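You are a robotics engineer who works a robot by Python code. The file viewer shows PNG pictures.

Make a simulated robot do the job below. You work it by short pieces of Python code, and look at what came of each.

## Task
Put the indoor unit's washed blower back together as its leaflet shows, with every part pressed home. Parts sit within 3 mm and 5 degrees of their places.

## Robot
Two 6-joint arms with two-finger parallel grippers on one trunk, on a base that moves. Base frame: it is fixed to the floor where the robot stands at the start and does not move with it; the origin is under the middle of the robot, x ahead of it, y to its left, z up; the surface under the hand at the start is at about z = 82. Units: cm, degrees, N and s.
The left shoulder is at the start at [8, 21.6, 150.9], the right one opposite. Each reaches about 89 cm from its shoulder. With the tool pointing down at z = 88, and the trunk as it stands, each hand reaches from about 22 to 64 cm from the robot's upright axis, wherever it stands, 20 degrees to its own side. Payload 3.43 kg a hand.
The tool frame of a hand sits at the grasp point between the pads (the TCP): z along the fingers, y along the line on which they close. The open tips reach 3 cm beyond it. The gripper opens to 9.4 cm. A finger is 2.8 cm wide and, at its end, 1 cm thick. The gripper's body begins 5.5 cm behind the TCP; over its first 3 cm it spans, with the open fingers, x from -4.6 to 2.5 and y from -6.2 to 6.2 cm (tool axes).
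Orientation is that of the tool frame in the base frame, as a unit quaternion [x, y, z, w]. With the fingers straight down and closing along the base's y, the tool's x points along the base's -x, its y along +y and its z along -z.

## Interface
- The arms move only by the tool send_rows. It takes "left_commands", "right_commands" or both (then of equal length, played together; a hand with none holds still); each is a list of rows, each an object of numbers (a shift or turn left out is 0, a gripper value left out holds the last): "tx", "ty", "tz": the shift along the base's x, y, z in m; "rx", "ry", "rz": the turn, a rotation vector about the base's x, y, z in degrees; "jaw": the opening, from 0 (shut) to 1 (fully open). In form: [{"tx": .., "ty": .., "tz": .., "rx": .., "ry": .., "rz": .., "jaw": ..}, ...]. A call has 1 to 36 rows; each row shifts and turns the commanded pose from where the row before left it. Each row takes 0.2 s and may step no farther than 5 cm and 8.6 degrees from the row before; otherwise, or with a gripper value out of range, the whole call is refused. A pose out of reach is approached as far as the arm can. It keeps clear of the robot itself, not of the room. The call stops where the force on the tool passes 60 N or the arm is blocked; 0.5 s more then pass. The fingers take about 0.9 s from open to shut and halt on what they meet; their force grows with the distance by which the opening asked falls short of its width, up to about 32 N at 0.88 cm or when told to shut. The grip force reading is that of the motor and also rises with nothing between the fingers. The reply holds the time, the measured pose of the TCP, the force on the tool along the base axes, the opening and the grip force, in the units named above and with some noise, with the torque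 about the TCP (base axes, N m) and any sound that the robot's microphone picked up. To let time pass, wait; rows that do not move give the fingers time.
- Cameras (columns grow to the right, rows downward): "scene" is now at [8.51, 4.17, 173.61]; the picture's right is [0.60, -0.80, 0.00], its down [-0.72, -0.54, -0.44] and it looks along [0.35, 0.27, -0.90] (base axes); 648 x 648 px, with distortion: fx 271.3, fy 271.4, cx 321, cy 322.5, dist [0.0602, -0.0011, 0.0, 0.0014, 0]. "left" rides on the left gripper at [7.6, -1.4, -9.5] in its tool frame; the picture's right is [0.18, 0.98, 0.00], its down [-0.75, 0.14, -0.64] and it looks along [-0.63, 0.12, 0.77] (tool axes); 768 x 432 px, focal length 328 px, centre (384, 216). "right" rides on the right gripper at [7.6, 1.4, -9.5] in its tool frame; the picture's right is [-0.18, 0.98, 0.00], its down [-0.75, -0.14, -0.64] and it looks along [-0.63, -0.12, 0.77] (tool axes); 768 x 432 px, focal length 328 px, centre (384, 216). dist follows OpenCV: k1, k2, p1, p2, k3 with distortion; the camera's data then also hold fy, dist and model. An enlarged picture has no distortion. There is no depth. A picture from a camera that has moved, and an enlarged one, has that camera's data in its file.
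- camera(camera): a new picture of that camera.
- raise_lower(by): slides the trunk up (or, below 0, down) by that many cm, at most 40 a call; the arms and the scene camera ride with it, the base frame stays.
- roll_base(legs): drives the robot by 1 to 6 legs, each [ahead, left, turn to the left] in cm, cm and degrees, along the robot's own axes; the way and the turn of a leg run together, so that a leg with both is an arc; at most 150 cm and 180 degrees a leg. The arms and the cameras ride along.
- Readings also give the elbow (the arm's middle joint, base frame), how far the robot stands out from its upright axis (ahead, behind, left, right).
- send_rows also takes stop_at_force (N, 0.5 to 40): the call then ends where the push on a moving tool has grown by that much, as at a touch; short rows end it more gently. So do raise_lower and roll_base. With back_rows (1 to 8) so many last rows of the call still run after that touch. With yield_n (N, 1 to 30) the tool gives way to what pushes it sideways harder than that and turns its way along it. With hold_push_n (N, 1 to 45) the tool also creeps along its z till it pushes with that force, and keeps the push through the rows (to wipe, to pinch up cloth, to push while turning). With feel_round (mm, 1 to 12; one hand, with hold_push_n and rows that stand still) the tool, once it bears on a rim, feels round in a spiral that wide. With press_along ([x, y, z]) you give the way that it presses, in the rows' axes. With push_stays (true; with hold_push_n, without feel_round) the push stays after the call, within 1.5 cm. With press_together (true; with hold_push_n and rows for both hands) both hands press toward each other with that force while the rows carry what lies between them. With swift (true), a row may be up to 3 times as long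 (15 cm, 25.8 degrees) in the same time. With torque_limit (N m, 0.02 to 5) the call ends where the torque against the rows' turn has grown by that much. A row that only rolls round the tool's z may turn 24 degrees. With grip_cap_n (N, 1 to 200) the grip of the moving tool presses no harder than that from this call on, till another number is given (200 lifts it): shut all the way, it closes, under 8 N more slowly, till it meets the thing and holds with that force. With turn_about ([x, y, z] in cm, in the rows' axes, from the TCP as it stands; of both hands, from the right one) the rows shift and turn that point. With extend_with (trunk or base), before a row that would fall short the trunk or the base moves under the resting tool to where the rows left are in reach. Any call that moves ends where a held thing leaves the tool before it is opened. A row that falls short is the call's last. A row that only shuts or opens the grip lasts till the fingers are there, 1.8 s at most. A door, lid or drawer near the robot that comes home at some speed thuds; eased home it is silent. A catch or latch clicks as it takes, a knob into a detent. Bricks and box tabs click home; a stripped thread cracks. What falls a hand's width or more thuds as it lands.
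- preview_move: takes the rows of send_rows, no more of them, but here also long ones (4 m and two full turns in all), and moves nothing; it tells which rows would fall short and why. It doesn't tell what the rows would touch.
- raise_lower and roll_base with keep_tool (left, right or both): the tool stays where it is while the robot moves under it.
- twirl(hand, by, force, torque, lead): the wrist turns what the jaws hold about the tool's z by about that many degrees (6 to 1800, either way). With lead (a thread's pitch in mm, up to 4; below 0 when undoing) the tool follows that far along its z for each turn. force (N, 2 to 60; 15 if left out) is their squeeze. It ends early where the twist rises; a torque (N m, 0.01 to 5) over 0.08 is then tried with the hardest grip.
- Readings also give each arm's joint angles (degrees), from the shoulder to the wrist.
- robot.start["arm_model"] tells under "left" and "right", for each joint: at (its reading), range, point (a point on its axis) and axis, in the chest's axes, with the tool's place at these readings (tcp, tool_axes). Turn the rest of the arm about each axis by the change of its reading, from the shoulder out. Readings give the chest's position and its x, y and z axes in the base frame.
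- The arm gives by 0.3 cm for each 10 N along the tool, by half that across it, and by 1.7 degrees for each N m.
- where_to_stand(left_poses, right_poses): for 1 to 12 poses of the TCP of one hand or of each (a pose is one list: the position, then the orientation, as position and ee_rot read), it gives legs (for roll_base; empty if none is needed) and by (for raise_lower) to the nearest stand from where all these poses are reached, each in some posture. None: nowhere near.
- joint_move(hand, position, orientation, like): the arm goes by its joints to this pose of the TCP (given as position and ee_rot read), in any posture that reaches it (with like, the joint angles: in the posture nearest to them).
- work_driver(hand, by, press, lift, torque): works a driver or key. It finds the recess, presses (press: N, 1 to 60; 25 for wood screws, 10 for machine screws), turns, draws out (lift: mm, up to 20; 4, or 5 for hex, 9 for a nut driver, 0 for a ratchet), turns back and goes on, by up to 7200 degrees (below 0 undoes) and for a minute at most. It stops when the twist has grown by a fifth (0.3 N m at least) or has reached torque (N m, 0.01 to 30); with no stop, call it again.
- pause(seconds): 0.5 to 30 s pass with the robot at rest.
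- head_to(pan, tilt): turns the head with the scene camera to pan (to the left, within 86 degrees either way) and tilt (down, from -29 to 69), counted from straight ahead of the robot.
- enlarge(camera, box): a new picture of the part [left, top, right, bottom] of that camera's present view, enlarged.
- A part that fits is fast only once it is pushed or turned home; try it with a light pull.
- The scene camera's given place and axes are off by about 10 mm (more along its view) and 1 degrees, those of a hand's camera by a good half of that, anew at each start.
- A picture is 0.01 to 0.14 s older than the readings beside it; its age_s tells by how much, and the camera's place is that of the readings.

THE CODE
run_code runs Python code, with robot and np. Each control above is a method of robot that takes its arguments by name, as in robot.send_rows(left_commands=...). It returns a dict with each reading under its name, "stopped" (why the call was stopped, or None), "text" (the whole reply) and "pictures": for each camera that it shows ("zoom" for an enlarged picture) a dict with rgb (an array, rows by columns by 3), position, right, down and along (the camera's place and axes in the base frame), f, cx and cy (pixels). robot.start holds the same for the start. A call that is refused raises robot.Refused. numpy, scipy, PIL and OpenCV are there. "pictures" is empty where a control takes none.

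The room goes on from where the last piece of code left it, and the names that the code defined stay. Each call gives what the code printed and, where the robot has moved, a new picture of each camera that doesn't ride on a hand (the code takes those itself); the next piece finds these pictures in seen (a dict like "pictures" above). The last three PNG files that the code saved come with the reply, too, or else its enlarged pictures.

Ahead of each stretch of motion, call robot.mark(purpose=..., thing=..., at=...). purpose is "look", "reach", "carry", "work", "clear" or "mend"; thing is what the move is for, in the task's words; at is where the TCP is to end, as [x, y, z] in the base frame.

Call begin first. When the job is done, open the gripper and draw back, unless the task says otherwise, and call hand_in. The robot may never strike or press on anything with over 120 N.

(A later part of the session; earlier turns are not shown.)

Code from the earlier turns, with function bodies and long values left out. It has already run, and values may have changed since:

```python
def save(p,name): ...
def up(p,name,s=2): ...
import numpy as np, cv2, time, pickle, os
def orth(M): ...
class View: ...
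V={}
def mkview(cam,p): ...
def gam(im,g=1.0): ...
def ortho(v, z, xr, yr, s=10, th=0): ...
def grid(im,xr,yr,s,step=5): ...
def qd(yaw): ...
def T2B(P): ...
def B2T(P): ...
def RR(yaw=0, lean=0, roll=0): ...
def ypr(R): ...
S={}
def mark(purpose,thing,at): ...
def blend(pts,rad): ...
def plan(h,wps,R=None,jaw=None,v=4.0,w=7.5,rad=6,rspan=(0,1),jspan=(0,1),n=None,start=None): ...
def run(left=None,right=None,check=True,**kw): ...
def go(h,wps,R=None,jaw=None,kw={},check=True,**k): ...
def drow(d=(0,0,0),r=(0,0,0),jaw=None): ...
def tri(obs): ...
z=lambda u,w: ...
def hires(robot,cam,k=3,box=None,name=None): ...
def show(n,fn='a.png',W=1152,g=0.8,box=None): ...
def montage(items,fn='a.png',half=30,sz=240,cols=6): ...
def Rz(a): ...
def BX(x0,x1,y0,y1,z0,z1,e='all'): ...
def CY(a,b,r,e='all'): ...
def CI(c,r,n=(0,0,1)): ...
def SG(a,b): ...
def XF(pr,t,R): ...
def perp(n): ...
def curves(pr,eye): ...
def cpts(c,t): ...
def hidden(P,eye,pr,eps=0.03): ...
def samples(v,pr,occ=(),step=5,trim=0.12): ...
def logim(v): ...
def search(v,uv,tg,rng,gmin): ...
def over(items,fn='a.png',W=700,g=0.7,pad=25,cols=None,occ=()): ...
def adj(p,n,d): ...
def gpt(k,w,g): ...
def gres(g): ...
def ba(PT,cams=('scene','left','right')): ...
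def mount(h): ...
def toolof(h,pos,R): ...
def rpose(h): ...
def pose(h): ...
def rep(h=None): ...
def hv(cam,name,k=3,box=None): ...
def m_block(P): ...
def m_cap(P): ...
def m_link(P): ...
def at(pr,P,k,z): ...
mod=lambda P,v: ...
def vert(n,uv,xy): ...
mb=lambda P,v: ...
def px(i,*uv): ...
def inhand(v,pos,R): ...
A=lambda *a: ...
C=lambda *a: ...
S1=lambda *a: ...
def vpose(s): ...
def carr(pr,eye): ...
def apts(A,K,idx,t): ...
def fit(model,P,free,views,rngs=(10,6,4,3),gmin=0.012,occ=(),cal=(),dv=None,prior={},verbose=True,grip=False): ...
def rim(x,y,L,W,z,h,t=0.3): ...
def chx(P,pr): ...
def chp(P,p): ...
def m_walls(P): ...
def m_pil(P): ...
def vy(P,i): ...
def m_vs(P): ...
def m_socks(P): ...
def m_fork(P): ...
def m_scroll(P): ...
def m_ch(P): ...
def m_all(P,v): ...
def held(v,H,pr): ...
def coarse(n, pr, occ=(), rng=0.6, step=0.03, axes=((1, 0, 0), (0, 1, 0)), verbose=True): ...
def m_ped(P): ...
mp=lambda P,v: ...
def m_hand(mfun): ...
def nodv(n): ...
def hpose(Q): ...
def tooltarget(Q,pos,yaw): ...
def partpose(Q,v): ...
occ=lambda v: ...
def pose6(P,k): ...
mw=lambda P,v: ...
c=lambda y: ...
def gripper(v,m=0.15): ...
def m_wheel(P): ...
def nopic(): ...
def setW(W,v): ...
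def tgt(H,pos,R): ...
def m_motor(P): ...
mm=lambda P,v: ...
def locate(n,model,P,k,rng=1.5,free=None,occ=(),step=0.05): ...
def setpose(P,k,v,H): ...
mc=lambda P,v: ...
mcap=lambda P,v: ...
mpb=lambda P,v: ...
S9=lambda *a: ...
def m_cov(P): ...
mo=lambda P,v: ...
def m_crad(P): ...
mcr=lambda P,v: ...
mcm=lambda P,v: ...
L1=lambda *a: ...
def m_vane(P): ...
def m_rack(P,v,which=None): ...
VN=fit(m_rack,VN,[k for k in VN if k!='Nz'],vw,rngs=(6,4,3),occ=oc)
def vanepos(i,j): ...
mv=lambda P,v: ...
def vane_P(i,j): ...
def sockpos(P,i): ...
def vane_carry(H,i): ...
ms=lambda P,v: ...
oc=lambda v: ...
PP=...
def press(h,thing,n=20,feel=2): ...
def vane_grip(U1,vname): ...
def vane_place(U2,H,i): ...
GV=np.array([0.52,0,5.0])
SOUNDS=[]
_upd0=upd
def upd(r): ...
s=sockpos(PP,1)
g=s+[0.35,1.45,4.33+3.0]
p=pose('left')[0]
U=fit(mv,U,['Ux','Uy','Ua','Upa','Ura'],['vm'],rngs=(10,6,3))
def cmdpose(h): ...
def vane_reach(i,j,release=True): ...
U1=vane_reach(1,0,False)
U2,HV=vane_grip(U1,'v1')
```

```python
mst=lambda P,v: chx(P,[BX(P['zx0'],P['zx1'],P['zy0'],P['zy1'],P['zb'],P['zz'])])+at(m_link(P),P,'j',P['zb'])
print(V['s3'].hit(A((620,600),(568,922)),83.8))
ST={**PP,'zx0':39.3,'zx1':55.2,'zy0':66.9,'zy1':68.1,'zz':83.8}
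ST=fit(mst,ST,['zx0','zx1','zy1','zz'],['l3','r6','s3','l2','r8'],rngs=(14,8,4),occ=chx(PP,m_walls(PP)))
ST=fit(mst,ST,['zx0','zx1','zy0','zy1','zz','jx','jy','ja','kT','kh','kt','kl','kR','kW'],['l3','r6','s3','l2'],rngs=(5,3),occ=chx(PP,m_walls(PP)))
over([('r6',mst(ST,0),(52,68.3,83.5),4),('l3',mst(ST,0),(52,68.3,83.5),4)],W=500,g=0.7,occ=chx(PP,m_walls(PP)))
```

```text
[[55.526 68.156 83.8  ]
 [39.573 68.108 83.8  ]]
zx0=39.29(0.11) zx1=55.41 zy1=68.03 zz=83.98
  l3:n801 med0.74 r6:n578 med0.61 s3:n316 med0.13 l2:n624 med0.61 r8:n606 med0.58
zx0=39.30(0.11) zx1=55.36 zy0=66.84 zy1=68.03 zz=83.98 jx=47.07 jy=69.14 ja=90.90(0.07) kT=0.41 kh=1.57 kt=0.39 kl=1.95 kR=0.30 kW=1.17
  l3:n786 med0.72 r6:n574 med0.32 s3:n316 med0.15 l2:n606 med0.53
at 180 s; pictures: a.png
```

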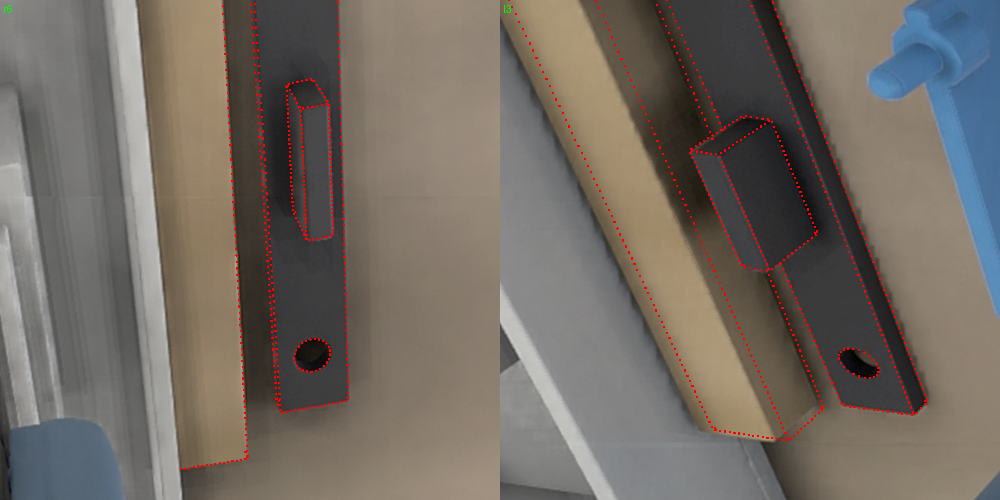

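```python
for k in ['jx','jy','ja','kT','kh','kt','kl','kR','kW']: PP[k]=ST[k]
mk=lambda P,v: XF(m_link(P),*pose6(P,'K'))
def linkP(x,y,a): return {**{k:PP[k] for k in ['kL','kW','kT','kP','kR','kt','kl','kh']},'Kx':x,'Ky':y,'Kz':83.02,'Ka':a,'Kpa':0,'Kra':0}
hv('right','k1',3,[200,0,600,290]); K1=locate('k1',mk,linkP(PP['kx'],PP['ky'],PP['ka']),'K')
K2=linkP(PP['jx'],PP['jy'],PP['ja'])
def lk(K,p): t,R=pose6(K,'K'); return np.array(t)+R@np.array(p,float)
p=rpose('left')[0]; mark('clear','vane',p+[0,0,6]); run(left=[drow((0,0,-0.06),jaw=2.0),drow()],check=False)
p=pose('left')[0]; gl=lk(K2,(0,-3.5,3.6))+[0,0.5,0]; gr=lk(K1,(0,3.5,3.6)); print(gl,gr)
mark('reach','link bars',gl)
Ll=plan('left',[(p[0],p[1],96.3),(gl[0],gl[1],96.3),gl+[0,0,2.2]],RR(K2['Ka']-180),3.4,v=2.5,rad=[2.5,3],rspan=(0.15,0.85),jspan=(0.3,0.8))
Rr=plan('right',gr,RR(K1['Ka']+90),1.6,v=1.2); Rr=[{}]*(len(Ll)-len(Rr))+Rr
r=run(left=Ll,right=Rr)
hv('left','k2',3,[100,0,700,290]); K2=locate('k2',mk,K2,'K',rng=1.0); hv('right','k1',3,[200,0,600,290]); K1=locate('k1',mk,K1,'K',rng=0.8)
print(lk(K2,(0,-3.5,3.6))+[0,0.5,0]-V['k2'].tool[0], lk(K1,(0,3.5,3.6))-V['k1'].tool[0],SOUNDS)
over([('k2',mk(K2,0)),('k1',mk(K1,0))],W=650,g=0.7,pad=70)
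```

```text
k1 tool [52.03 -6.58 93.06] [89.46  0.14 -0.05] tries 1
coarse k1 [0.1  0.15 0.  ] peak/median 3.02
Kx=52.07 Ky=-9.87 Ka=-0.40(0.08)
  k1:n451 med0.44
left p [43.53 57.49 88.46] ypr [-0.62  0.24  0.09] F [-0.2  0.2 -0.1] M [0.03 0.01 0.01] w 1.99 gf 0.0
t 180.8 stopped None []
[50.568 69.697 86.62 ] [52.098 -6.37  86.62 ]
left p [50.56 69.44 89.09] ypr [-89.15   0.22  -0.27] F [0.3 0.5 0.1] M [ 0.01 -0.01  0.01] w 3.38 gf 0.1
right p [52.11 -6.45 86.73] ypr [89.38  0.18  0.15] F [0.9 0.2 0.1] M [-0.01  0.04  0.02] w 1.64 gf 0.1
t 185.1 stopped None []
k2 tool [50.55 69.55 88.75] [-89.23   0.01  -0.21] tries 1
coarse k2 [0.05 0.1  0.  ] peak/median 2.10
Kx=47.09 Ky=69.21 Ka=90.79(0.07)
  k2:n574 med0.41
k1 tool [52.17 -6.4  86.58] [89.41  0.13  0.14] tries 1
coarse k1 [0. 0. 0.] peak/median 2.26
Kx=52.06 Ky=-9.89 Ka=-0.49(0.06)
  k1:n463 med0.61
[ 0.039  0.211 -2.126] [-0.079  0.003  0.036] [(170.7, 'heard: snap'), (179.7, 'heard: snap')]
at 185 s; pictures: scene, a.png
```

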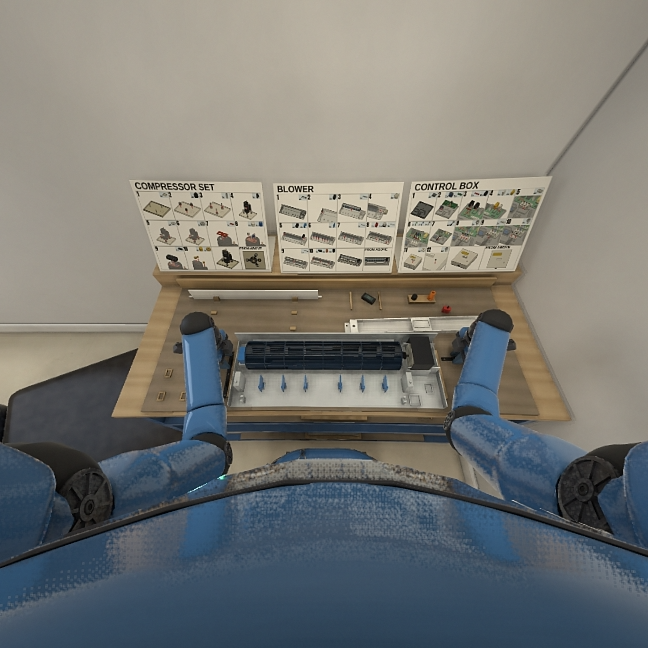

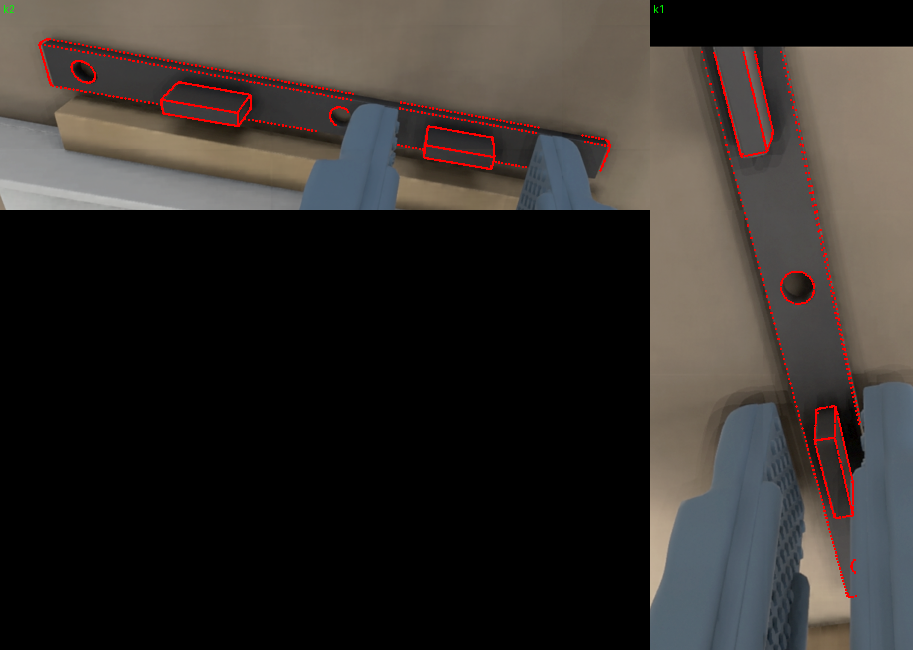

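```python
Ll=plan('left',lk(K2,(0,-3.5,3.62))+[0,0.5,0],None,2.9,v=0.9,n=3); 
r=run(left=Ll+[drow(jaw=0),drow()],right=[drow((-0.08,0,0))]+[{}]*(len(Ll)-1)+[drow(jaw=0),drow()])
hv('left','k2',3,[100,0,700,290]); K2=locate('k2',mk,K2,'K',rng=0.5); hv('right','k1',3,[200,0,600,290]); K1=locate('k1',mk,K1,'K',rng=0.5)
HK2=inhand(V['k2'],*pose6(K2,'K')); HK1=inhand(V['k1'],*pose6(K1,'K')); print(HK2[0],HK1[0])
over([('k2',mk(K2,0)),('k1',mk(K1,0))],W=650,g=0.7,pad=70)
```

```text
left p [50.6  69.61 86.74] ypr [-89.15   0.1    0.23] F [ 0.2 -0.4 -0.4] M [ 0.03 -0.01 -0.01] w 1.89 gf 31.7
right p [52.06 -6.25 86.55] ypr [89.54  0.18  0.15] F [0.3 0.  0.5] M [-0.04  0.01  0.03] w 0.29 gf 32.5
t 187.1 stopped None []
k2 tool [50.61 69.72 86.75] [-89.18   0.11   0.28] tries 1
coarse k2 [ 0.05 -0.1   0.  ] peak/median 2.20
Kx=47.13 Ky=69.12 Ka=90.68(0.06)
  k2:n562 med0.52
k1 tool [51.96 -6.5  86.43] [89.43 -0.12  0.12] tries 1
coarse k1 [-0.15 -0.15 -0.  ] peak/median 2.29
Kx=51.92 Ky=-10.04 Ka=-0.33(0.10)
  k1:n305 med0.60
[-0.546 -3.513  3.716] [3.527 0.    3.418]
at 187 s; pictures: scene, a.png
```

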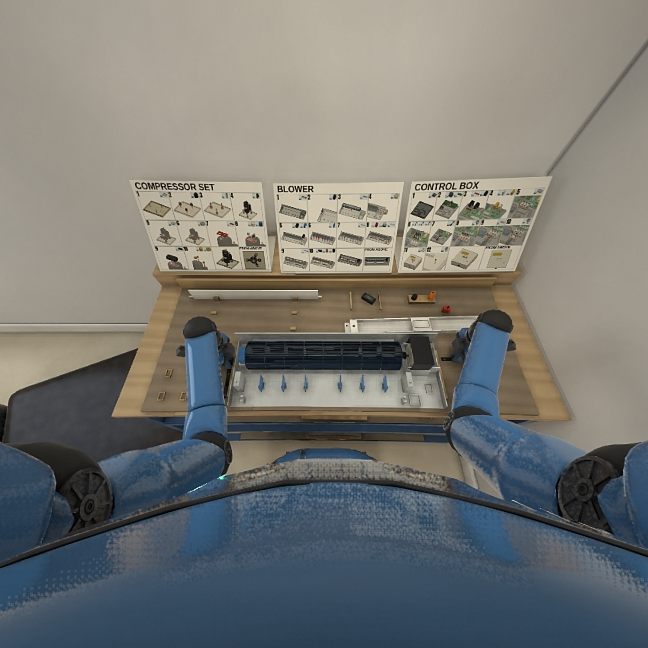

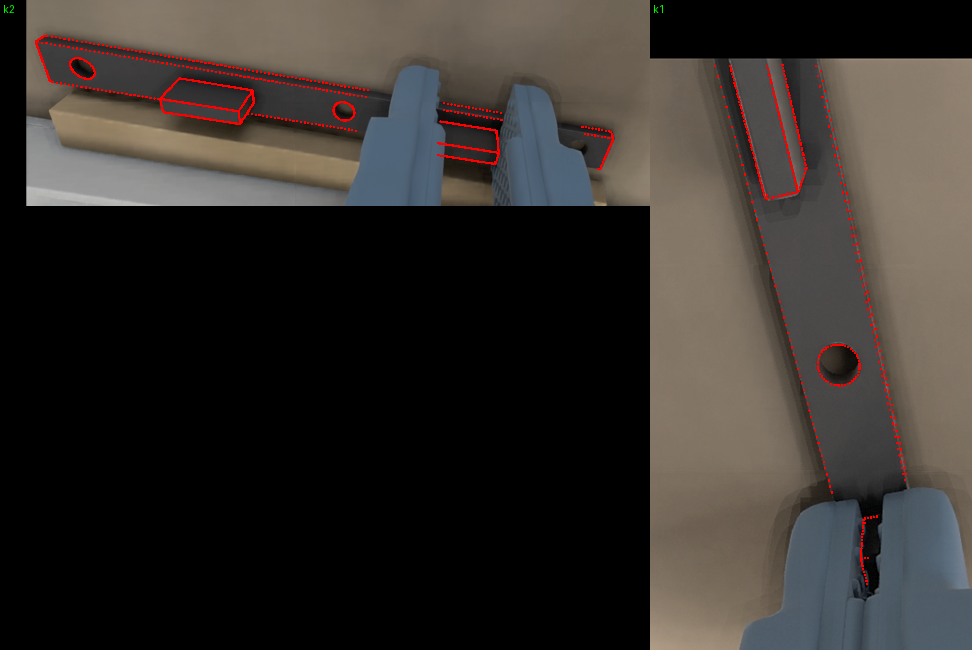

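```python
def linkseat(P,i): return chp(P,(P['vx']+VN['px'],vy(P,i),P['zf']+VN['oz1']))
ptl,Rtl=tgt(HK2,linkseat(PP,2),Rz(PP['Ca']+180)); ptr,Rtr=tgt(HK1,linkseat(PP,-2),Rz(PP['Ca'])); print(ptl,ypr(Rtl),ptr,ypr(Rtr))
pl=V['k2'].tool[0]; pr=V['k1'].tool[0]
mark('carry','link bars',ptl)
Rr=plan('right',[(pr[0],pr[1],97.9),(ptr[0],ptr[1],97.9),ptr+[0,0,1.3]],Rtr,v=3.6,rad=[4,4])
Ll=plan('left',[(pl[0],pl[1],97.9),(ptl[0],ptl[1],97.9),ptl+[0,0,1.3]],Rtl,v=3.6,rad=[3,3],rspan=(0.16,0.86),w=8.4); print(len(Rr),len(Ll))
r=run(left=Ll,right=Rr)
mvs=lambda P,v: chx(P,sum([XF(m_vane(VN),(P['vx'],vy(P,i),P['zf']),np.eye(3)) for i in(-3,-2,-1,1,2,3)],[])+m_vs(P)+m_pil(P)+m_fork(P))
def link_check(h,n,K,H,i):
    hv(h,n,3,[60,0,720,290]); v=V[n]
    K=setpose(K,'K',v,H); K=fit(mk,K,['Kx','Ky','Ka'],[n],rngs=(5,3))
    Q=locate(n,mvs,PP,'C',rng=0.4,free=['Cx','Cy','Ca'],occ=mk(K,0),step=0.03)
    d=linkseat(Q,i)-[K['Kx'],K['Ky'],K['Kz']]; da=(Q['Ca']-K['Ka']+90)%180-90; print('to go',d.round(2),'turn %.2f'%da); return K,Q,d,da
K2,Ql,dl,dal=link_check('left','k2h',K2,HK2,2); K1,Qr,dr,dar=link_check('right','k1h',K1,HK1,-2)
over([('k2h',mk(K2,0)+mvs(Ql,0),linkseat(PP,2),8.5),('k1h',mk(K1,0)+mvs(Qr,0),linkseat(PP,-2),5)],W=750,g=0.8)
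```

```text
[40.657 53.801 91.51 ] [-0.3    0.111  0.282] [41.052 28.815 91.189] [89.325 -0.122  0.12 ]
17 18
left p [40.5  53.83 92.96] ypr [-0.39  0.01  0.11] F [-0.7  0.3 -0.3] M [-0.02 -0.02 -0.01] w 1.89 gf 31.9
right p [40.91 28.85 92.71] ypr [89.38  0.25  0.06] F [ 0.4 -0.4 -0.9] M [0.03 0.01 0.01] w 0.29 gf 32.1
t 191.1 stopped None []
k2h tool [40.56 53.84 92.79] [-0.3   0.    0.15] tries 1
pred [41.08 50.34 89.07] [179.56  -0.11   0.14]
Kx=41.08 Ky=50.34 Ka=179.65(0.06)
  k2h:n560 med0.61
coarse k2h [0.08 0.08 0.  ] peak/median 1.94
Cx=0.00 Cy=0.11 Ca=-0.45
  k2h:n1130 med0.78
to go [ 0.2   0.03 -1.29] turn -0.10
k1h tool [40.95 28.89 92.57] [89.42  0.15  0.16] tries 1
pred [40.91 25.37 89.14] [-0.34  0.04  0.27]
Kx=40.90 Ky=25.37 Ka=-0.44(0.10)
  k1h:n303 med0.42
coarse k1h [0.02 0.05 0.  ] peak/median 2.15
Cx=-0.18(0.06) Cy=0.12 Ca=0.21(0.36)
  k1h:n239 med0.45
to go [ 0.09 -0.07 -1.36] turn 0.65
at 191 s; pictures: scene, a.png
```

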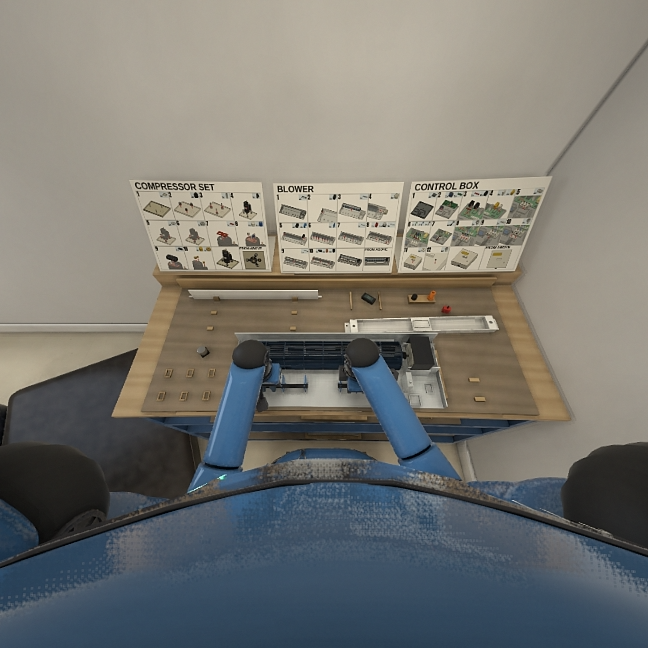

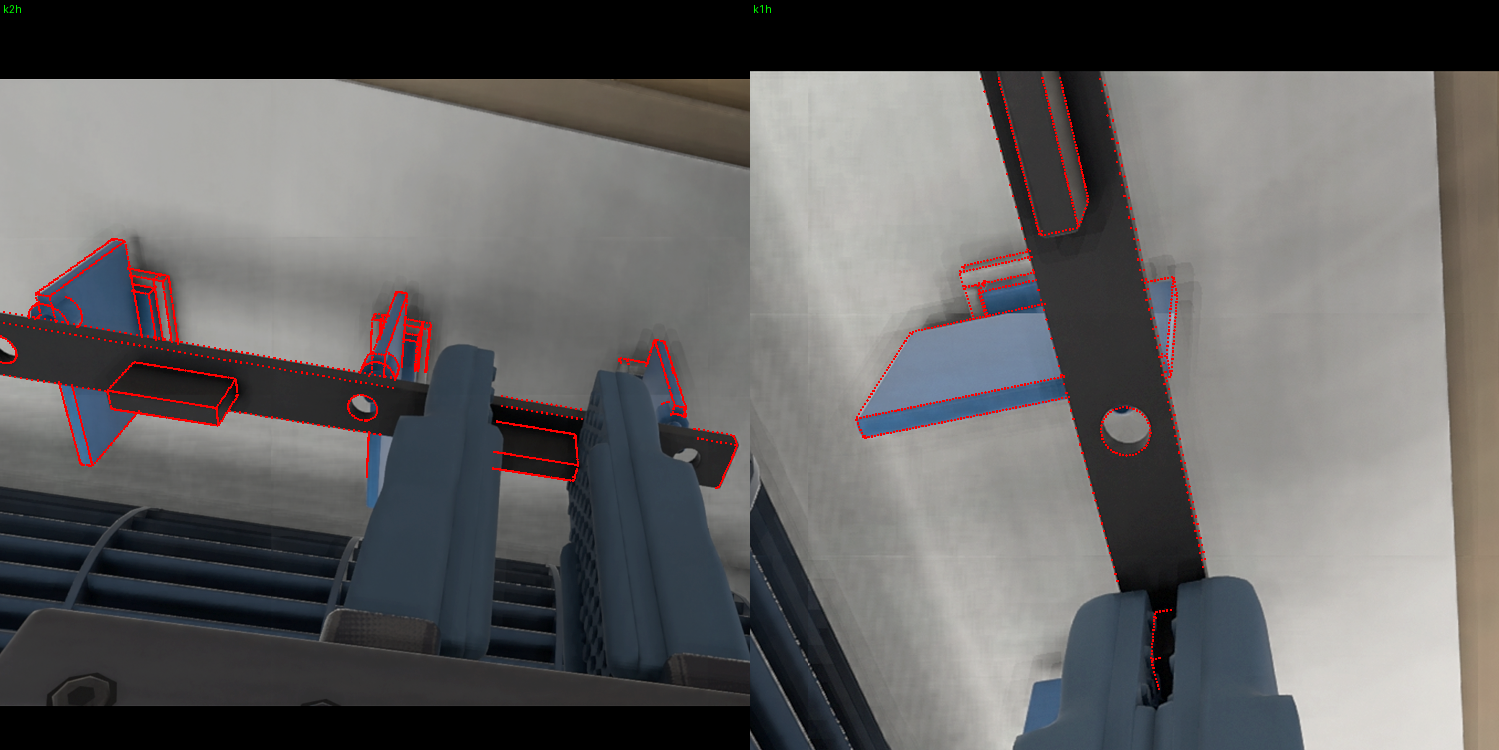

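```python
zl,zr=rpose('left')[0][2],rpose('right')[0][2]
r=run(left=[drow((0.18,0.02,-0.2)),drow()]+[drow((0,0,-0.27))]*4,right=[drow((0.09,-0.05,-0.25)),drow()]+[drow((0,0,-0.27))]*4,stop_at_force=3.5)
print('sank',zl-rpose('left')[0][2],zr-rpose('right')[0][2])
K2,Ql,dl,dal=link_check('left','k2h',K2,HK2,2); K1,Qr,dr,dar=link_check('right','k1h',K1,HK1,-2)
over([('k2h',[],linkseat(PP,2),8.5),('k1h',[],linkseat(PP,-2),2.5)],W=650,g=0.7)
```

```text
left p [40.78 54.01 91.68] ypr [-0.5   0.01  0.11] F [-0.5 -0.  -0.2] M [ 0.04 -0.02  0.02] w 1.89 gf 32.6
right p [41.19 28.86 91.41] ypr [89.38  0.18  0.15] F [-0.8 -0.3  0.9] M [-0.03  0.01  0.02] w 0.29 gf 32.0
t 192.6 stopped None []
sank 1.279999999999987 1.2999999999999972
k2h tool [40.7  53.92 91.5 ] [-0.43 -0.1   0.09] tries 1
pred [41.22 50.41 87.78] [179.44  -0.21   0.2 ]
Kx=41.21 Ky=50.42 Ka=179.51(0.06)
  k2h:n560 med0.68
coarse k2h [-0.01  0.08  0.  ] peak/median 1.80
Cx=-0.19 Cy=0.11 Ca=-0.64
  k2h:n947 med0.85
to go [-0.07 -0.02  0.  ] turn -0.15
k1h tool [41.09 28.97 91.37] [89.41  0.13  0.18] tries 1
pred [41.04 25.45 87.95] [-0.35  0.06  0.26]
Kx=41.03 Ky=25.45 Ka=-0.44(0.10)
  k1h:n303 med0.42
coarse k1h [0.02 0.17 0.  ] peak/median 2.20
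Cx=-0.18(0.04) Cy=0.24 Ca=0.22(0.27)
  k1h:n281 med0.56
to go [-0.03 -0.04 -0.17] turn 0.67
at 193 s; pictures: scene, a.png
```

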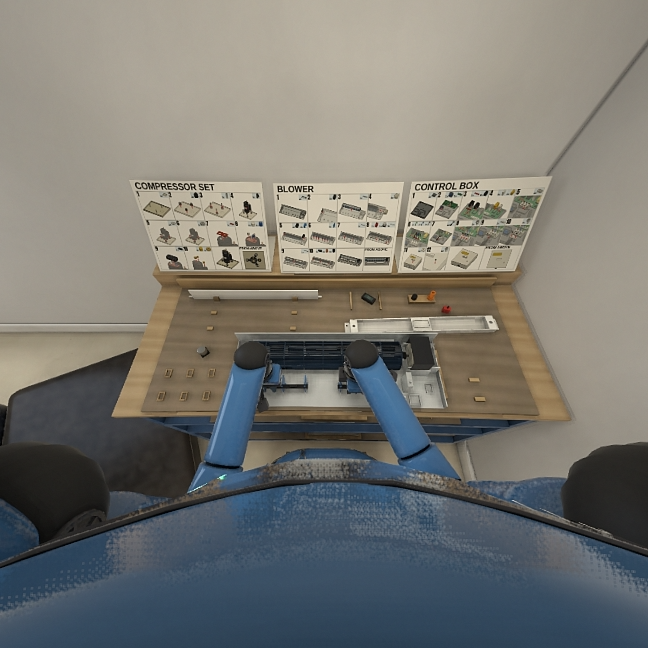

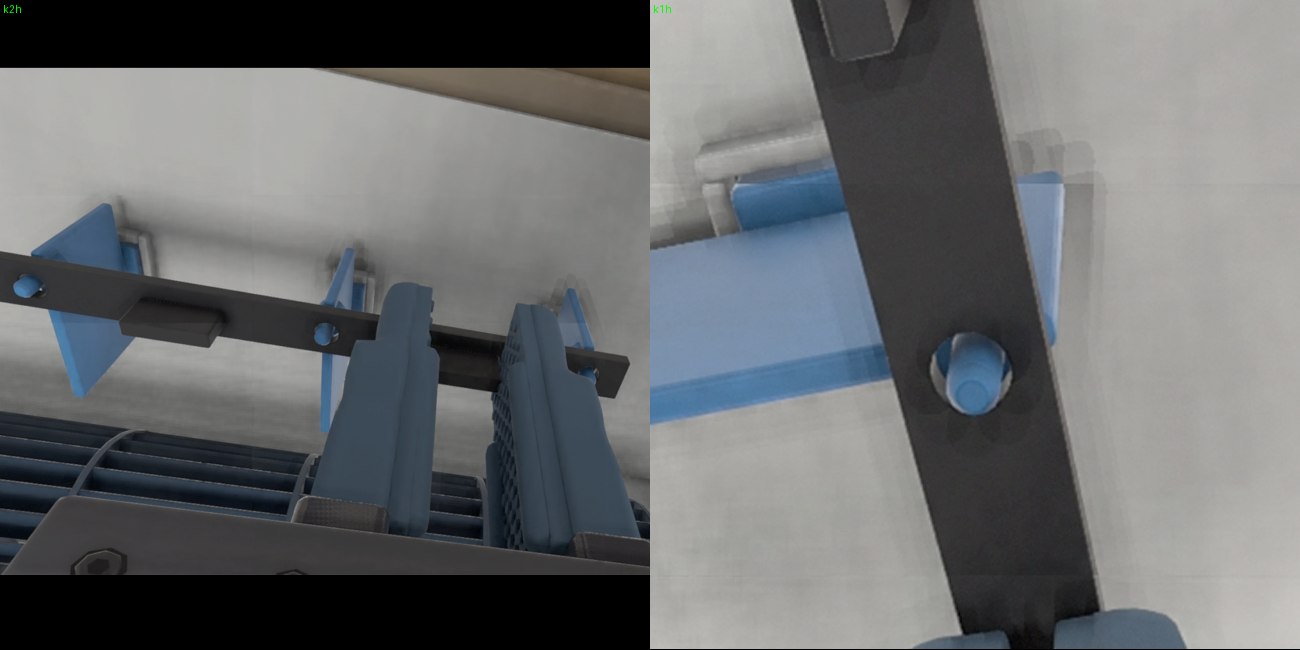

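```python
mark('work','link bars',rpose('left')[0])
r=run(left=[drow()]*5,hold_push_n=14,check=False); print(SOUNDS)
```

```text
left p [40.75 53.8  91.69] ypr [-0.39  0.12  0.1 ] F [-2.1  1.8 13.8] M [-0.   -0.01 -0.01] w 1.89 gf 32.3
t 193.7 stopped None []
[(170.7, 'heard: snap'), (179.7, 'heard: snap')]
at 194 s; pictures: scene
```

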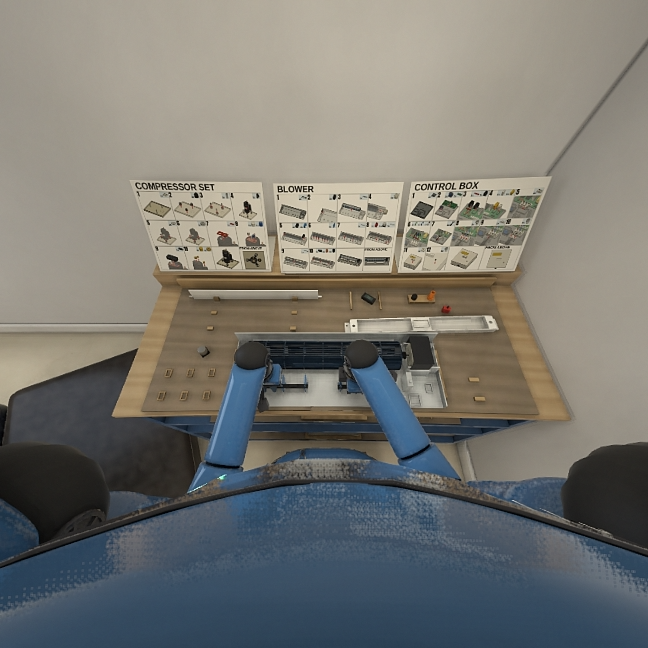

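```python
r=run(left=[drow()]*5,hold_push_n=25,check=False); print(SOUNDS); rep('right')
```

```text
left p [40.69 53.86 91.46] ypr [-0.27  0.48  0.19] F [-1.9  1.6 23.9] M [ 0.02 -0.04 -0.01] w 1.89 gf 31.8
t 194.9 stopped None []
[(170.7, 'heard: snap'), (179.7, 'heard: snap')]
right p [41.   28.91 91.48] ypr [89.54  0.25  0.06] F [-0.5  0.9  0.2] M [ 0.04  0.   -0.03] w 0.29 gf 31.9
t 194.9 stopped None []
at 195 s; pictures: scene
```

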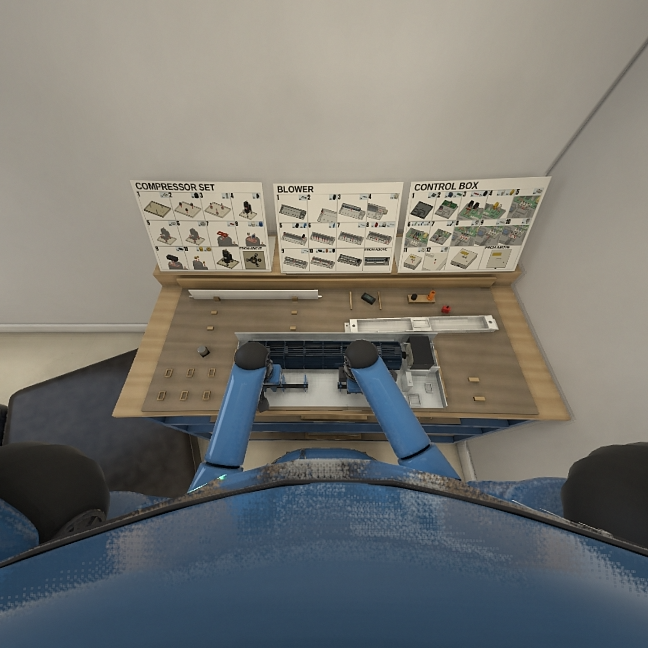

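```python
hv('left','k2p',3,[60,0,720,290]); hv('scene','s12',6,[245,340,400,410])
K=dict(K2); s=linkseat(PP,2); K.update(Kx=s[0],Ky=s[1],Kz=s[2],Kpa=0,Kra=0)
Q=locate('k2p',mvs,PP,'C',rng=0.4,free=['Cx','Cy','Cz'],occ=mk(K,0),step=0.03); print(linkseat(Q,2))
K=fit(mk,K,['Kx','Ky','Kz','Ka','Kra','Kpa'],['k2p'],rngs=(10,6,3))
over([('k2p',mk(K,0)+mvs(Q,0))],W=1300,g=0.7)
```

```text
k2p tool [40.7  53.92 91.33] [-0.33  0.43  0.27] tries 1
coarse k2p [-0.01  0.14  0.  ] peak/median 1.92
Cx=-0.07 Cy=0.16 Cz=-0.08
  k2p:n1146 med0.71
[41.202 50.431 87.698]
Kx=41.21 Ky=50.42 Kz=87.71 Ka=179.67(0.09) Kra=-0.13(0.11) Kpa=0.06(0.45)
  k2p:n562 med0.61
at 195 s; pictures: a.png
```

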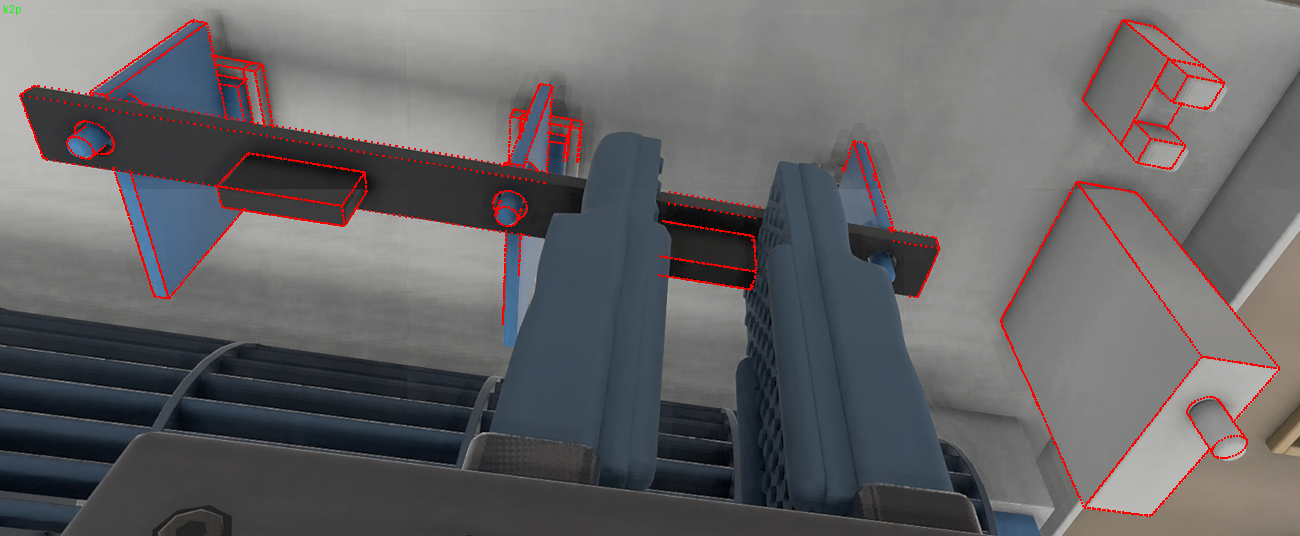

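```python
r=run(left=[drow()]*5,hold_push_n=34,check=False); print(SOUNDS)
f=S['left_force'][2]
r=run(left=[drow((0,0,(f-3)*0.035/2))]*2+[drow()],check=False); print(SOUNDS); rep('right')
```

```text
left p [40.72 53.85 91.35] ypr [-0.27  0.58  0.06] F [-2.9  4.6 33.1] M [-0.03  0.02  0.03] w 1.9 gf 31.8
t 196.1 stopped None []
[(170.7, 'heard: snap'), (179.7, 'heard: snap')]
left p [40.77 53.85 91.36] ypr [-0.27  0.35  0.08] F [-0.2  1.   7.4] M [-0.04 -0.05 -0.01] w 1.9 gf 31.8
t 196.8 stopped None []
[(170.7, 'heard: snap'), (179.7, 'heard: snap')]
right p [41.14 28.9  91.43] ypr [89.38  0.18  0.15] F [-0.2  0.4 -0.8] M [ 0.02 -0.   -0.01] w 0.29 gf 31.8
t 196.8 stopped None []
at 197 s; pictures: scene
```

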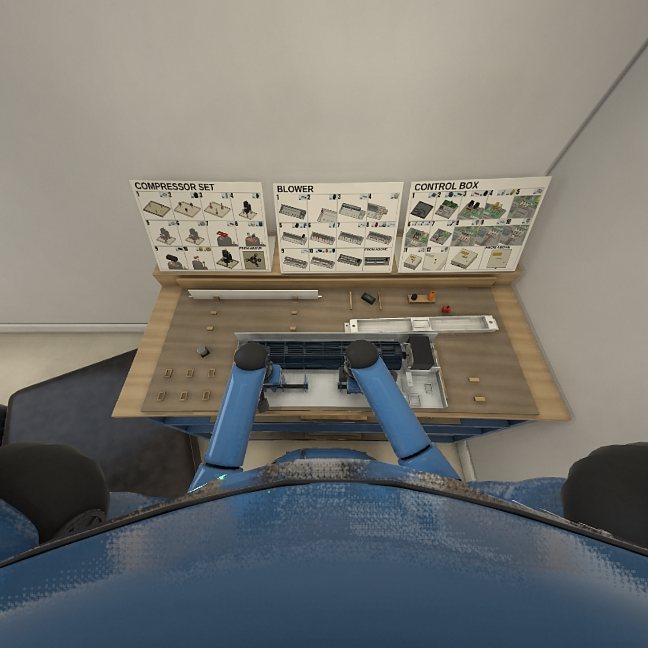

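```python
r=run(left=[drow((0,0,0.2)),drow(jaw=3.0),drow()],check=False)
r=run(right=[drow()]*6,hold_push_n=22,check=False); print(SOUNDS)
f=S['right_force'][2]
r=run(right=[drow((0,0,(f-1)*0.04/2))]*2+[drow(jaw=1.8),drow()],check=False); print(SOUNDS)
```

```text
left p [40.71 53.85 91.36] ypr [-0.27 -0.11  0.01] F [-0.2  1.3  2.7] M [-0.04  0.01  0.01] w 2.96 gf 0.2
t 197.7 stopped None ['heard: pop, pop']
right p [41.12 28.92 91.4 ] ypr [89.38  0.24 -0.1 ] F [-2.4 -3.2 20.8] M [-0.06  0.1   0.02] w 0.29 gf 32.3
t 199.1 stopped None ['heard: pop']
[(170.7, 'heard: snap'), (179.7, 'heard: snap'), (197.7, 'heard: pop, pop'), (199.1, 'heard: pop')]
right p [41.25 28.89 91.31] ypr [89.38  0.18  0.15] F [-0.3  0.2  0.7] M [-0.01  0.01  0.  ] w 1.8 gf 0.0
t 200.4 stopped None []
[(170.7, 'heard: snap'), (179.7, 'heard: snap'), (197.7, 'heard: pop, pop'), (199.1, 'heard: pop')]
at 200 s; pictures: scene
```

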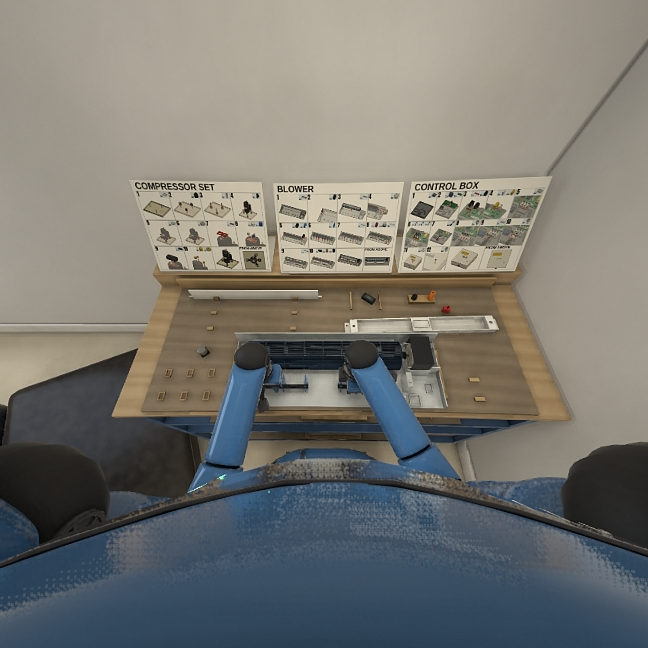

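```python
def m_step(P): return [BX(-P['sL']/2,P['sL']/2,-P['sL']/2,P['sL']/2,0,P['sH']),CY((0,0,P['sH']),(0,0,P['sH2']),P['sR'])]
mt=lambda P,v: XF(m_step(P),*pose6(P,'T'))
x,e=tri([('s3',A(391,599)),('l1',L1(996,720)),('r6',(938*2,204*2))]); print(x,e)
b=V['s3'].hit(A((416,580),(447,620),(401,653)),83.4); print(b)
TP=dict(sL=2.8,sH=0.8,sH2=x[2]-83.02,sR=1.2,Tx=x[0],Ty=x[1],Tz=83.02,Ta=np.degrees(np.arctan2(*(b[0]-b[1])[1::-1])))
vw=['s3','l1','r6','s9','l10']
TP=fit(mt,TP,[k for k in TP if k!='Tz'],vw,rngs=(12,8,4,3))
over([('l1',mt(TP,0)),('r6',mt(TP,0))],W=350,g=0.6)
hv('scene','s13',6,[235,335,405,412]); show('s13','b.png',1100,0.9)
```

```text
[54.769 78.725 85.814] [0.028 0.016 0.041]
[[56.849 78.787 83.4  ]
 [54.667 76.788 83.4  ]
 [52.922 78.726 83.4  ]]
sL=2.72 sH=0.84 sH2=2.80(0.03) sR=1.28 Tx=54.86 Ty=78.75 Ta=40.55(0.38)
  s3:n88 med0.19 l1:n351 med0.67 r6:n250 med0.93 s9:n95 med0.21 l10:n179 med0.88
at 200 s; pictures: a.png, b.png
```

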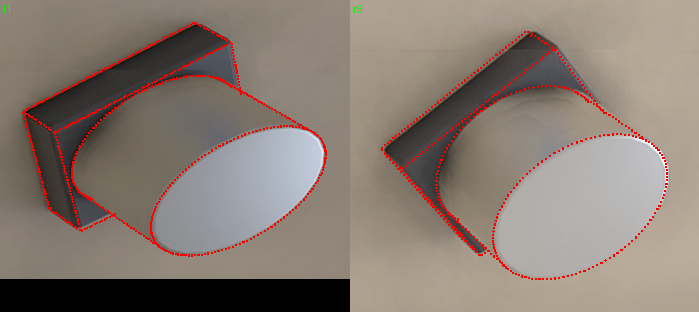

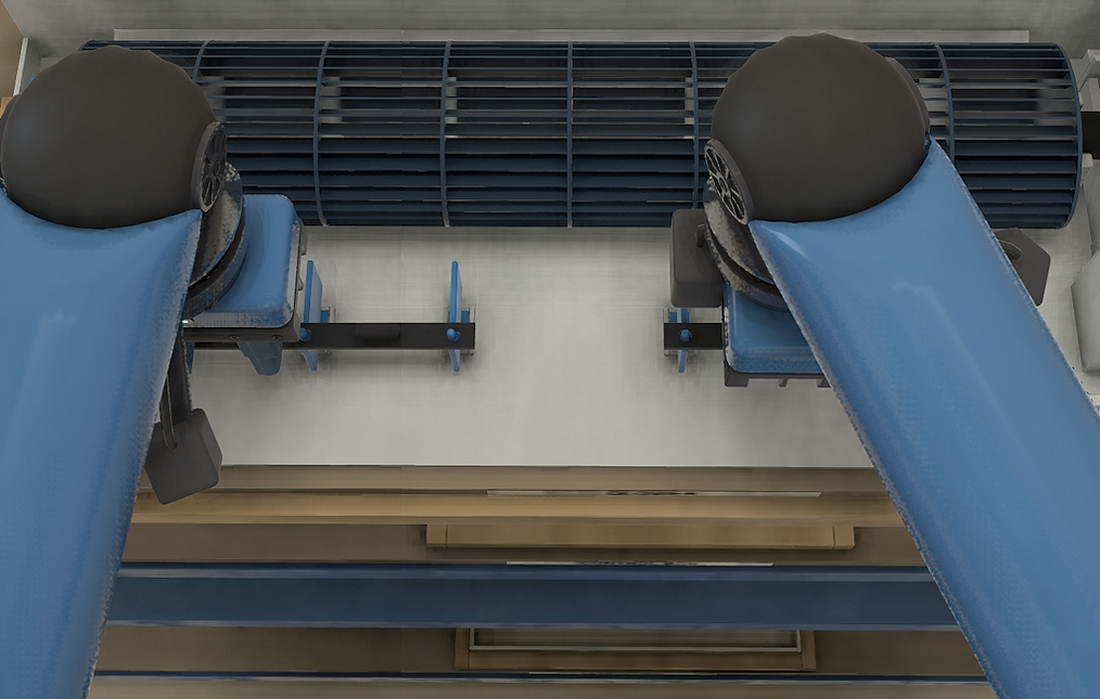

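```python
def vpress_pose(i): return sockpos(PP,i)+[-1.58,0,4.34+3.0]
pl=pose('left')[0]; pr=pose('right')[0]; g=vpress_pose(3)
mark('mend','vane',g)
Ll=plan('left',[(pl[0],pl[1],97.5),(54.86,78.75,97),(54.86,78.75,91)],RR(40.5),4.2,v=3.5,rad=[3,3],rspan=(0.15,0.9),jspan=(0.2,0.8))
Rr=[{}]*4+plan('right',[(pr[0],pr[1],93.6),(g[0],g[1],93.6),g+[0,0,0.5]],RR(89.5),2.3,v=3.2,rad=[1.0,1.0],jspan=(0.1,0.5))
r=run(left=Ll,right=Rr)
hv('right','vp',3,[200,0,600,290]); s=linkseat(PP,2); KL=linkP(s[0],s[1],-0.43); KL['Kz']=s[2]
Q=locate('vp',mvs,PP,'C',rng=0.4,free=['Cx','Cy'],occ=mk(KL,0),step=0.03); print(V['vp'].tool[0]-sockpos(Q,3),SOUNDS[-1:])
over([('vp',mk(KL,0)+mvs(Q,0),sockpos(PP,3)+[-1,-1,4],4.5)],W=600,g=0.8)
```

```text
Traceback (most recent call last):
  File "code103", line 7, in <module>
    r=run(left=Ll,right=Rr)
RuntimeError: right hand would fall short: row 17 (row 17: the arm would meet the robot's body; short by 0.7 cm and 0.0 degrees; no clear posture reaches the last pose from here; it does with the base -10.0 cm ahead and 0.0 to the left and the trunk moved by -15.0; with extend_with the robot looks for a place from which the rows are in reach)
at 200 s; pictures: scene
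```

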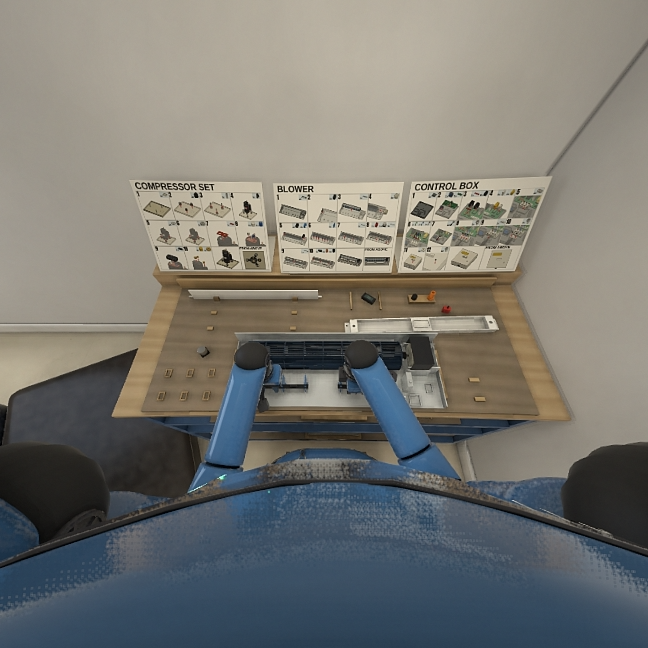

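```python
pl=pose('left')[0]; pr=pose('right')[0]; gl=vpress_pose(3); gr=vpress_pose(-1)
mark('mend','vane',gr)
Ll=plan('left',[(pl[0],pl[1],94.2),(gl[0],gl[1],94.2),gl+[0,0,2.4]],RR(89.5),2.3,v=1.5,w=8.4,rad=[0.8,0.6],rspan=(0.3,1),jspan=(0.3,0.8))
Rr=[drow((0,0,0.15),jaw=2.3),drow()]+plan('right',gr+[0,0,0.6],RR(89.5),v=1.5,start=(pr+[0,0,0.15],pose('right')[1])); print(len(Ll),len(Rr))
r=run(left=Ll,right=Rr)
def vcheck(h,i):
    hv(h,'vp',3,[200,0,600,290]); s=linkseat(PP,2*np.sign(i)); KL=linkP(s[0],s[1],-0.43); KL['Kz']=s[2]
    Q=locate('vp',mvs,PP,'C',rng=0.4,free=['Cx','Cy'],occ=mk(KL,0),step=0.03); off=V['vp'].tool[0]-sockpos(Q,i); print('hand from vane',off.round(2))
    over([('vp',mk(KL,0)+mvs(Q,0),sockpos(PP,i)+[-1,-1,4],4)],W=400,g=0.8); return off
vcheck('right',-1); print(SOUNDS[-2:])
```

```text
18 6
left p [41.26 57.38 93.28] ypr [89.95 -0.07  0.09] F [-0.4  0.3 -0.3] M [0.01 0.01 0.02] w 2.36 gf 0.0
right p [41.12 32.48 91.39] ypr [89.38  0.18  0.15] F [-0.1  0.8  0.3] M [-0.01 -0.04  0.03] w 2.29 gf 0.0
t 204.5 stopped None []
vp tool [41.13 32.31 91.29] [89.46  0.02  0.09] tries 1
coarse vp [0.08 0.05 0.  ] peak/median 1.67
Cx=0.00 Cy=0.09
  vp:n516 med1.12
hand from vane [-1.61 -0.02  7.85]
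[(197.7, 'heard: pop, pop'), (199.1, 'heard: pop')]
at 204 s; pictures: scene, a.png
```

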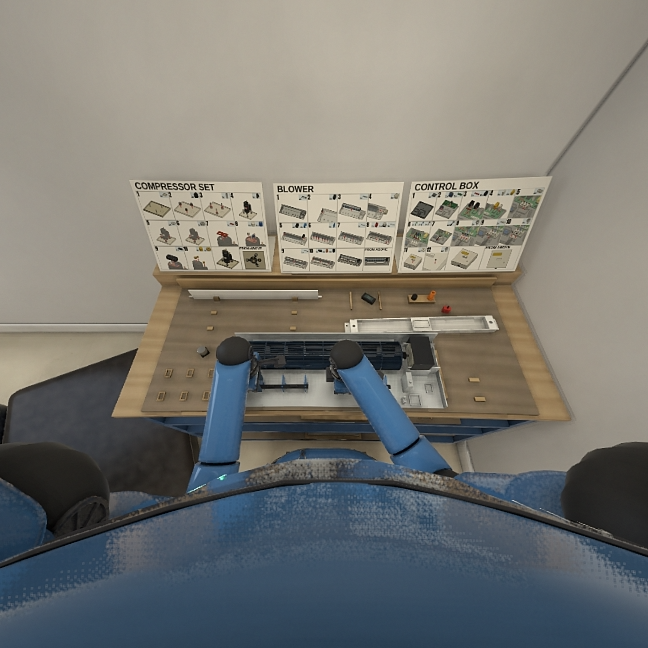

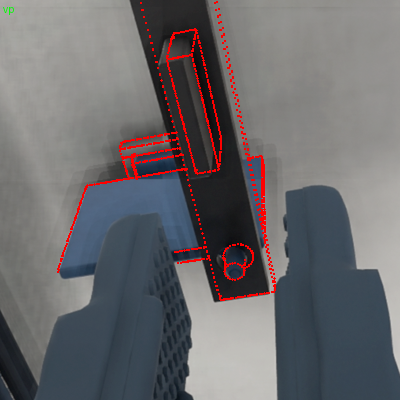

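```python
off=vcheck('left',3)
mark('mend','vane',vpress_pose(3))
run(left=plan('left',V['vp'].tool[0]+[-1.58-off[0],-off[1],7.34+0.35-off[2]],None,v=1.0),check=False)
for F in (10,14,18):
    n0=len(SOUNDS); r=run(left=[drow()]*(5 if F==10 else 3),hold_push_n=F,check=False)
    if len(SOUNDS)>n0: break
```

```text
vp tool [41.33 57.46 93.02] [89.8  -0.1   0.05] tries 1
coarse vp [0.02 0.08 0.  ] peak/median 1.73
Cx=-0.04 Cy=0.12
  vp:n412 med0.65
hand from vane [-1.55  0.08  9.58]
left p [41.29 57.39 91.27] ypr [89.79 -0.07  0.09] F [ 0.2  0.1 -0.2] M [0.03 0.01 0.02] w 2.36 gf 0.1
t 205.4 stopped None []
left p [41.25 57.26 90.95] ypr [89.86  0.06 -0.25] F [-2.6  0.7  9.8] M [ 0.01 -0.1   0.06] w 2.33 gf 0.0
t 206.5 stopped None ['heard: snap']
at 207 s; pictures: scene, a.png
```

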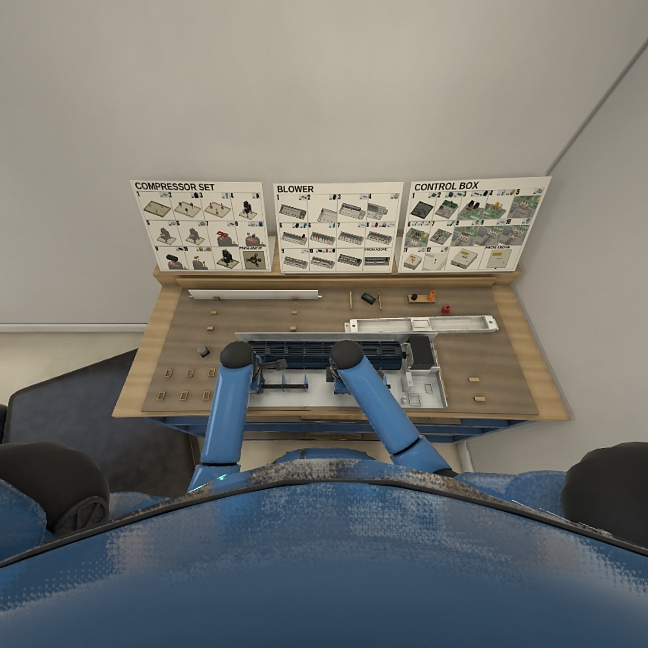

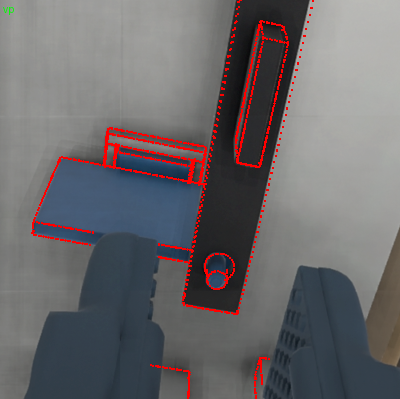

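```python
def vpress(h):
    n0=len(SOUNDS); run(**{h:[drow()]*6},hold_push_n=11,check=False); return [s[1] for s in SOUNDS[n0:]]
def vhop(h,dy):
    n0=len(SOUNDS); d=Rz(PP['Ca'])@[0,dy,0]
    run(**{h:[drow((0,0,0.5)),drow((0,0,0.6)),drow(d*0.2),drow(d*0.3),drow(d*0.3),drow(d*0.2),drow((0,0,-0.25))]}); return [s[1] for s in SOUNDS[n0:]]
run(left=[drow((0,0,0.5)),drow((0,0,0.5))],check=False)
mark('mend','vane',vpress_pose(-1))
a=vpress('right'); print(a)
mark('mend','vane',vpress_pose(-2))
print(vhop('right',-7.0)); off=vcheck('right',-2)
if abs(off[0]+1.58)<0.25: print(vpress('right'))
```

```text
left p [41.36 57.32 91.39] ypr [89.79 -0.    0.  ] F [-1.4  1.   0.1] M [ 0.    0.01 -0.03] w 2.34 gf 0.0
t 207.5 stopped None []
right p [41.08 32.38 90.97] ypr [89.38  0.03 -0.57] F [-1.7 -1.1 10.5] M [-0.06 -0.13 -0.01] w 2.29 gf 0.0
t 208.9 stopped None []
[]
right p [41.   25.34 91.44] ypr [89.38  0.06 -0.25] F [ 1.4 -0.7  0.4] M [ 0.02 -0.   -0.01] w 2.31 gf 0.0
t 210.6 stopped None []
[]
vp tool [40.97 25.3  91.38] [89.5  -0.01 -0.32] tries 1
coarse vp [-0.01  0.08  0.  ] peak/median 1.81
Cx=-0.09 Cy=0.11
  vp:n512 med0.70
hand from vane [-1.62 -0.04  7.94]
right p [41.02 25.34 90.97] ypr [89.38  0.   -0.89] F [-0.9 -2.5 10.5] M [-0.06 -0.13 -0.04] w 2.25 gf 0.1
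t 212.0 stopped None []
[]
at 212 s; pictures: scene, a.png
```

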